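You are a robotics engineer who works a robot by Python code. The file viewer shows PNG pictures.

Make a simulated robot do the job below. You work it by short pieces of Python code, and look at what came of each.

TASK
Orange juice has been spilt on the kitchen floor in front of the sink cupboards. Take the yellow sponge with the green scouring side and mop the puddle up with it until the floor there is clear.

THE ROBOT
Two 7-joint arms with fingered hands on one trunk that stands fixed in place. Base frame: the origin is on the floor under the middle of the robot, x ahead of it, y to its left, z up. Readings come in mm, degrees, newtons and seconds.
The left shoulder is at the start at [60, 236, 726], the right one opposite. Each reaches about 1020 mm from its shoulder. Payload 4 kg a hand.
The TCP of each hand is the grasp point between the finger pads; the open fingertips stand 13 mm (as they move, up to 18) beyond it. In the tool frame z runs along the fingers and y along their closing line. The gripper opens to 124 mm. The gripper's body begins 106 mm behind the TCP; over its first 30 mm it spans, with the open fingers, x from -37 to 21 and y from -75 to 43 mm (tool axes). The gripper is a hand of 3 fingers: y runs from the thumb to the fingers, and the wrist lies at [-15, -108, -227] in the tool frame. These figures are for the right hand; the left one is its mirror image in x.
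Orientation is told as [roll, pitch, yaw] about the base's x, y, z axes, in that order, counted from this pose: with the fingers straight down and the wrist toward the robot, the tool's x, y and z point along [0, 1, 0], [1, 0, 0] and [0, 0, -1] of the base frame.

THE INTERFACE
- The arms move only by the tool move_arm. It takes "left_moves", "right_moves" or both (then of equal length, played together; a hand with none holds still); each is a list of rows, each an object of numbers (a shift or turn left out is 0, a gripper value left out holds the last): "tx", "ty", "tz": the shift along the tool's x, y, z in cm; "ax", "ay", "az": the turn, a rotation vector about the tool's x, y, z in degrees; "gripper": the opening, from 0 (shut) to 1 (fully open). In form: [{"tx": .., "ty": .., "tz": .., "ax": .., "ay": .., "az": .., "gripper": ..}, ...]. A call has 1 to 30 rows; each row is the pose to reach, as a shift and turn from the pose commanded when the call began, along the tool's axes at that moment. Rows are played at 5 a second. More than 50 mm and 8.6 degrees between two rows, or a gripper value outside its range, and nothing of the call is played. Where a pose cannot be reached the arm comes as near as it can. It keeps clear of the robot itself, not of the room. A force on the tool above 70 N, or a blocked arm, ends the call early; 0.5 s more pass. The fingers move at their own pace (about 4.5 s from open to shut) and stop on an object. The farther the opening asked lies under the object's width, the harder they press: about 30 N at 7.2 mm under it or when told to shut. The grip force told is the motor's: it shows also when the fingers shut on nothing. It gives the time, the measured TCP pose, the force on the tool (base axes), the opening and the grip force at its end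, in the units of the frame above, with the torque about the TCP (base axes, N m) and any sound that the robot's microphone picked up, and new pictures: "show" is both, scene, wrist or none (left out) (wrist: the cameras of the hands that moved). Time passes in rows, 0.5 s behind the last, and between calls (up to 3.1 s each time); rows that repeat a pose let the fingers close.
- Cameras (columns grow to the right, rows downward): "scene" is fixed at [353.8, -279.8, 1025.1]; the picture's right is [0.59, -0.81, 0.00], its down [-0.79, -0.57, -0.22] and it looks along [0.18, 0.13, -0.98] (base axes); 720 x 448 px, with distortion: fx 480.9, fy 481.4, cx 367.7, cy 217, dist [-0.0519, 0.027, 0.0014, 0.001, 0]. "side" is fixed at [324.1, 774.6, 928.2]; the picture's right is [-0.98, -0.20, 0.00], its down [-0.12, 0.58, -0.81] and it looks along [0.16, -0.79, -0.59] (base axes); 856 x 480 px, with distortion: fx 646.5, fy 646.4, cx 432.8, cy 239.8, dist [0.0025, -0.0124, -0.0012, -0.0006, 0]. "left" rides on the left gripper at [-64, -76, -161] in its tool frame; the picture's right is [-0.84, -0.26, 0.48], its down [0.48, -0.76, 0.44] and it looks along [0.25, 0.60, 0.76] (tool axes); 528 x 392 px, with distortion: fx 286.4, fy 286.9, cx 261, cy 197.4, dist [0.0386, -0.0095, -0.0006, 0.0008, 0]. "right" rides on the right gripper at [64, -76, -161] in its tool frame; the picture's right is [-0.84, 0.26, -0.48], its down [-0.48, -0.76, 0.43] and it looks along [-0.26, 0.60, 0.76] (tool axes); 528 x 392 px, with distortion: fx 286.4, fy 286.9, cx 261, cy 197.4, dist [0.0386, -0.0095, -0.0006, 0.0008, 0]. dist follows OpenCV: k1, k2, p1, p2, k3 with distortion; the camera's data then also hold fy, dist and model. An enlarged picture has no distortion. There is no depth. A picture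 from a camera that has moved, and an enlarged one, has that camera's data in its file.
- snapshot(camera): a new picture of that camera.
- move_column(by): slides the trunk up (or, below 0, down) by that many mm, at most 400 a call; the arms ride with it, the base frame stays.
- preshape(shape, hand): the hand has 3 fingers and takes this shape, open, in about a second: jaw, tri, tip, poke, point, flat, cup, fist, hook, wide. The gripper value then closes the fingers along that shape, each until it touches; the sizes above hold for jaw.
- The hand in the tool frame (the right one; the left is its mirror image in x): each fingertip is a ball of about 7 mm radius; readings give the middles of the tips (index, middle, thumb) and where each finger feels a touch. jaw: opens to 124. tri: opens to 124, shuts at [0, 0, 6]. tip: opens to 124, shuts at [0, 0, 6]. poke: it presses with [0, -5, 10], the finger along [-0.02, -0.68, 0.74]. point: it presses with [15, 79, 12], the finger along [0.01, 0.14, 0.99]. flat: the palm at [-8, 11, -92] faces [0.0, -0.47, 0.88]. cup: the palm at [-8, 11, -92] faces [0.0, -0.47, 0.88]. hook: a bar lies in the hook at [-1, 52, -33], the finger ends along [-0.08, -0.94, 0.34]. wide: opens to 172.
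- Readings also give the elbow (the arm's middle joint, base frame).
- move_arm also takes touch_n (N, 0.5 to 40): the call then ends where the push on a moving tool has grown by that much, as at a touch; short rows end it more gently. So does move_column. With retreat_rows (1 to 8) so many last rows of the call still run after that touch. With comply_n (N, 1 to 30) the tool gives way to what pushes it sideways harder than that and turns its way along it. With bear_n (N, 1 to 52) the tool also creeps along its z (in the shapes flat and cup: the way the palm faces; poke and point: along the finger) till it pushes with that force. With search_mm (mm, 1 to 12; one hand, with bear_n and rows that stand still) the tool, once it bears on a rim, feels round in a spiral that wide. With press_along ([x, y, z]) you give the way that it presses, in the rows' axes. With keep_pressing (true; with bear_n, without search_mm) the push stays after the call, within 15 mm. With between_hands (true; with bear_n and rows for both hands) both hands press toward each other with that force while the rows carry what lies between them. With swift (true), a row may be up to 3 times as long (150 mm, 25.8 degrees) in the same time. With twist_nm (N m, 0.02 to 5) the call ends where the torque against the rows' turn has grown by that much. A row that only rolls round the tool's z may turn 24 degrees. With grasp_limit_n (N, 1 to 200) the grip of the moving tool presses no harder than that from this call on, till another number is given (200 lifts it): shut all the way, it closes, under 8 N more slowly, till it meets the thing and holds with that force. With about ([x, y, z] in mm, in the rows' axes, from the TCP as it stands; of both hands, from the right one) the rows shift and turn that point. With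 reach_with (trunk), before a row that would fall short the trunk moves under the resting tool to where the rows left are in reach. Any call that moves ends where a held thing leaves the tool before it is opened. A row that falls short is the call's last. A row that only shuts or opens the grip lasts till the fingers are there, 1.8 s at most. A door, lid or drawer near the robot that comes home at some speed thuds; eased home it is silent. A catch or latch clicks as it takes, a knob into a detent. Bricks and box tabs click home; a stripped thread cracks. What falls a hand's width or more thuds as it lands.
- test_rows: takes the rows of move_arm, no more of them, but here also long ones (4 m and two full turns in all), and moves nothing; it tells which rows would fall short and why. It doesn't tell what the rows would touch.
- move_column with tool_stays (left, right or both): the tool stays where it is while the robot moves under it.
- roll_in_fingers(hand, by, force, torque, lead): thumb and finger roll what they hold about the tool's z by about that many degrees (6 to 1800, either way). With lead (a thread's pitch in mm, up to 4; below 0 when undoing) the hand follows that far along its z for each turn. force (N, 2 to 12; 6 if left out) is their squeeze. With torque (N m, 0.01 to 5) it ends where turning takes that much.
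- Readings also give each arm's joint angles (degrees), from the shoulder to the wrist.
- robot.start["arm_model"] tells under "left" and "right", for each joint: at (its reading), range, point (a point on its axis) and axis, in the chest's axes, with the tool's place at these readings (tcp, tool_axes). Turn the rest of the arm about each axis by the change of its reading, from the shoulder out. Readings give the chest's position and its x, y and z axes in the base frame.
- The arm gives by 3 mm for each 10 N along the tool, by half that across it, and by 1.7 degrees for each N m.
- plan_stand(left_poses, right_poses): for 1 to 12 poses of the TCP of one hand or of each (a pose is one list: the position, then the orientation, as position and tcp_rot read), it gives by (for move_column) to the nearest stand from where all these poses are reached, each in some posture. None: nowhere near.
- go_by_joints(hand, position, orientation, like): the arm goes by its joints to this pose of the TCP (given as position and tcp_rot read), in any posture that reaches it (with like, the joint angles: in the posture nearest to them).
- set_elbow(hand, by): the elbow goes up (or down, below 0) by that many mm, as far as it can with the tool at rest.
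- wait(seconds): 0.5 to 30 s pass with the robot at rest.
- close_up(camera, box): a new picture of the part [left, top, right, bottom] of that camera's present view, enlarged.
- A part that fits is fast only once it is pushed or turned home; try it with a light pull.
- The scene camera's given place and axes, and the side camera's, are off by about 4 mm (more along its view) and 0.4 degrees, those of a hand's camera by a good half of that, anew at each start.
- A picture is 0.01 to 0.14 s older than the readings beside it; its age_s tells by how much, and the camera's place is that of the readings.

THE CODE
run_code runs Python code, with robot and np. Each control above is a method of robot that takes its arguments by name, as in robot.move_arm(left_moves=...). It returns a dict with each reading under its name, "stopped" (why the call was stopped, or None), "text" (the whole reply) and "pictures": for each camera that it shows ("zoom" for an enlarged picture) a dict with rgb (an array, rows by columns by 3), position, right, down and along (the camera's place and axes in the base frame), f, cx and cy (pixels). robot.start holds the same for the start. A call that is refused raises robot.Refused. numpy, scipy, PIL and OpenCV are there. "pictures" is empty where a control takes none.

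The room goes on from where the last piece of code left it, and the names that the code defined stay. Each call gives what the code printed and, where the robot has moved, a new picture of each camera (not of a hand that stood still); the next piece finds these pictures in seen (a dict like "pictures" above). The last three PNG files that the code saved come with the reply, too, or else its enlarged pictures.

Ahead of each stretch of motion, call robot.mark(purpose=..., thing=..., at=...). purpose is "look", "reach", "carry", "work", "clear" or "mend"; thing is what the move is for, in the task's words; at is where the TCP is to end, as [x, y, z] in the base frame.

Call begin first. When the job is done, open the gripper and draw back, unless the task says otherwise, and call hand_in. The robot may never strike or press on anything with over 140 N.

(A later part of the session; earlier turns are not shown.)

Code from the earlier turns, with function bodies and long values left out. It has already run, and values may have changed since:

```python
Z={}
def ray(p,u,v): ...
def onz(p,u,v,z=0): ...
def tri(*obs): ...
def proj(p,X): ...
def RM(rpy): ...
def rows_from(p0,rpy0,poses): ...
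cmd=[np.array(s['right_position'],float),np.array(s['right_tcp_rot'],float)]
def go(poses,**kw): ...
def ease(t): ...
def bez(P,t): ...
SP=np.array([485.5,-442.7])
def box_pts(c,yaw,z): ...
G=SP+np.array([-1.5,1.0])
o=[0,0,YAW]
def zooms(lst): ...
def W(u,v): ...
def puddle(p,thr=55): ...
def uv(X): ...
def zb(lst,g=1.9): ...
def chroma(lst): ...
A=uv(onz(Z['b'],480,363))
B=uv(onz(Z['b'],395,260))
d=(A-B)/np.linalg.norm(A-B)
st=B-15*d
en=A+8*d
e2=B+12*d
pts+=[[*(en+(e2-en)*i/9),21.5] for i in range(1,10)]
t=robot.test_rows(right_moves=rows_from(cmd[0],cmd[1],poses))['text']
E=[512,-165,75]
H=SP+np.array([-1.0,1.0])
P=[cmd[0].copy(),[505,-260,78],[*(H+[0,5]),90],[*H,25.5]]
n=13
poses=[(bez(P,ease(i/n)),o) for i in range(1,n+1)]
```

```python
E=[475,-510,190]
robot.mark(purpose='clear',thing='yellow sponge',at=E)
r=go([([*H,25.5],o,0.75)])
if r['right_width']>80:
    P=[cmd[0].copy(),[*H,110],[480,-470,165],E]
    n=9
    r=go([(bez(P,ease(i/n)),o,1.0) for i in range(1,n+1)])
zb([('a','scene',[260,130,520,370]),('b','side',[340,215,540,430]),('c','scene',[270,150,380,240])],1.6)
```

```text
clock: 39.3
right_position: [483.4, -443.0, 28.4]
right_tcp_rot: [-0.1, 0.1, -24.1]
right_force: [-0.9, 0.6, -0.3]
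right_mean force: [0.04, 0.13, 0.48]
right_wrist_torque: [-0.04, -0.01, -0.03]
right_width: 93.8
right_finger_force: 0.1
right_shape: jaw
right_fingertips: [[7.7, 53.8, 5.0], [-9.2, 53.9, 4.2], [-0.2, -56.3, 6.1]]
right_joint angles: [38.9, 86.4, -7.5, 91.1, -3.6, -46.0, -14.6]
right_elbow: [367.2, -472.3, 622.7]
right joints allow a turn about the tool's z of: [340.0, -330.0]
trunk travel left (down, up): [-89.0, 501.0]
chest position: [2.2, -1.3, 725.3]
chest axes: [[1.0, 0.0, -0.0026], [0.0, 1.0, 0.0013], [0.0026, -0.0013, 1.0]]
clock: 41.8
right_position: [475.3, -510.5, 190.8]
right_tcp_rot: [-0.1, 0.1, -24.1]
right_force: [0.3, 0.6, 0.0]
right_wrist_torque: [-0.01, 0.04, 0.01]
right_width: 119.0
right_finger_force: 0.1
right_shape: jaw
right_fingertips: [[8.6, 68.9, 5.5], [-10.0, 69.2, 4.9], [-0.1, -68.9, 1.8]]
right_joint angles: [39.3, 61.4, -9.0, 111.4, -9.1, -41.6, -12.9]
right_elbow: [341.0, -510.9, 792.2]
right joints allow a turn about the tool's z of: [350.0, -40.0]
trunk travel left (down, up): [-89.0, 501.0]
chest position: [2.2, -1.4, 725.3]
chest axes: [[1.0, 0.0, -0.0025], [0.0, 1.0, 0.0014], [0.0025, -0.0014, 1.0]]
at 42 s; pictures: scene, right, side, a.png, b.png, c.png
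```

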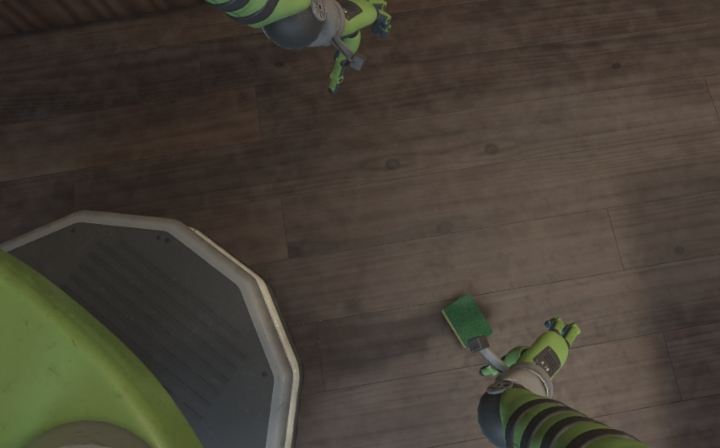

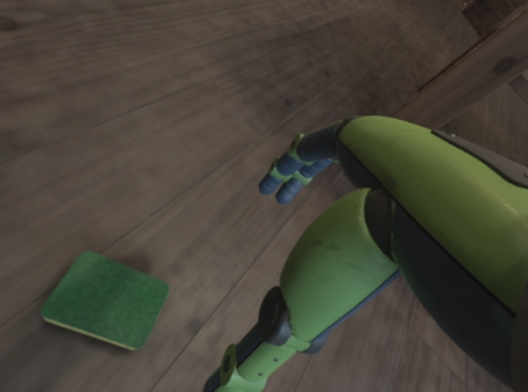

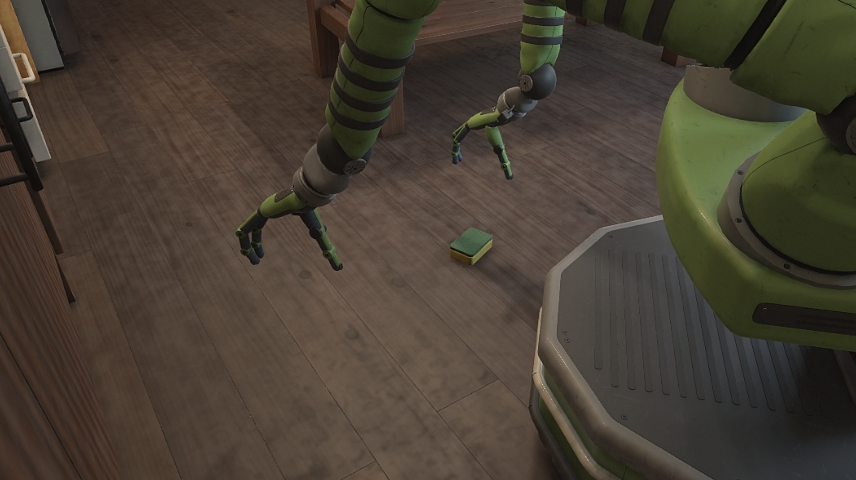

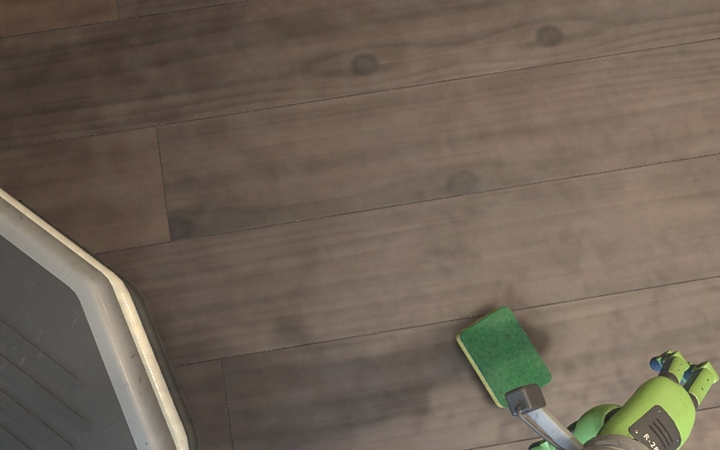

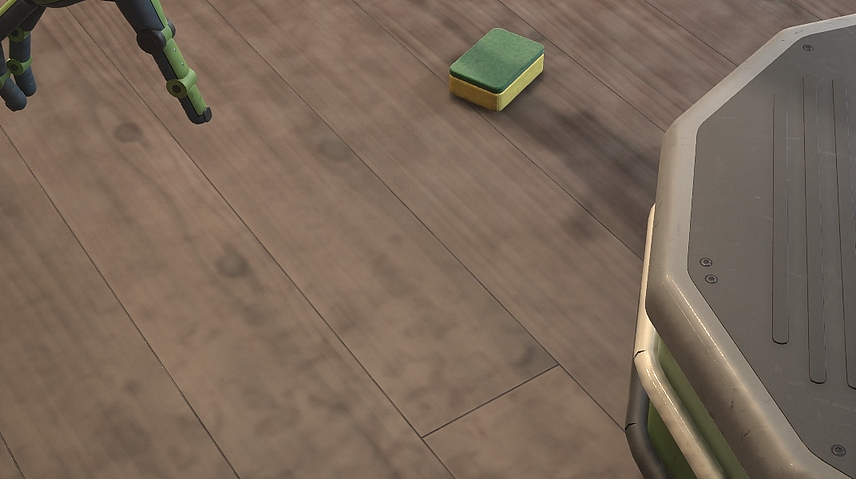

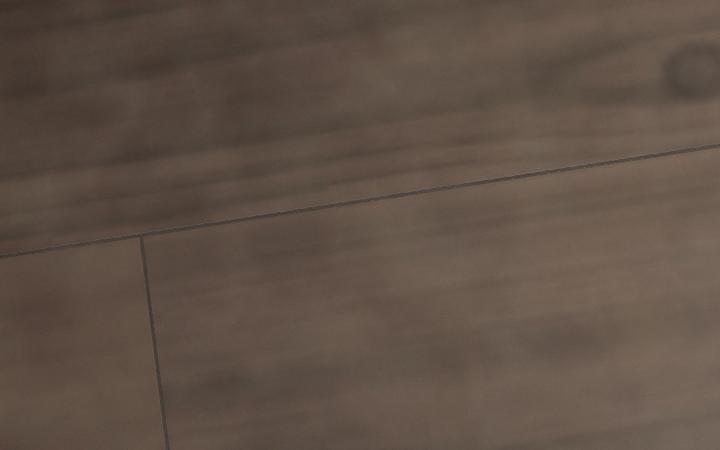

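Request:
hand_in()

```text
Handed in.
```

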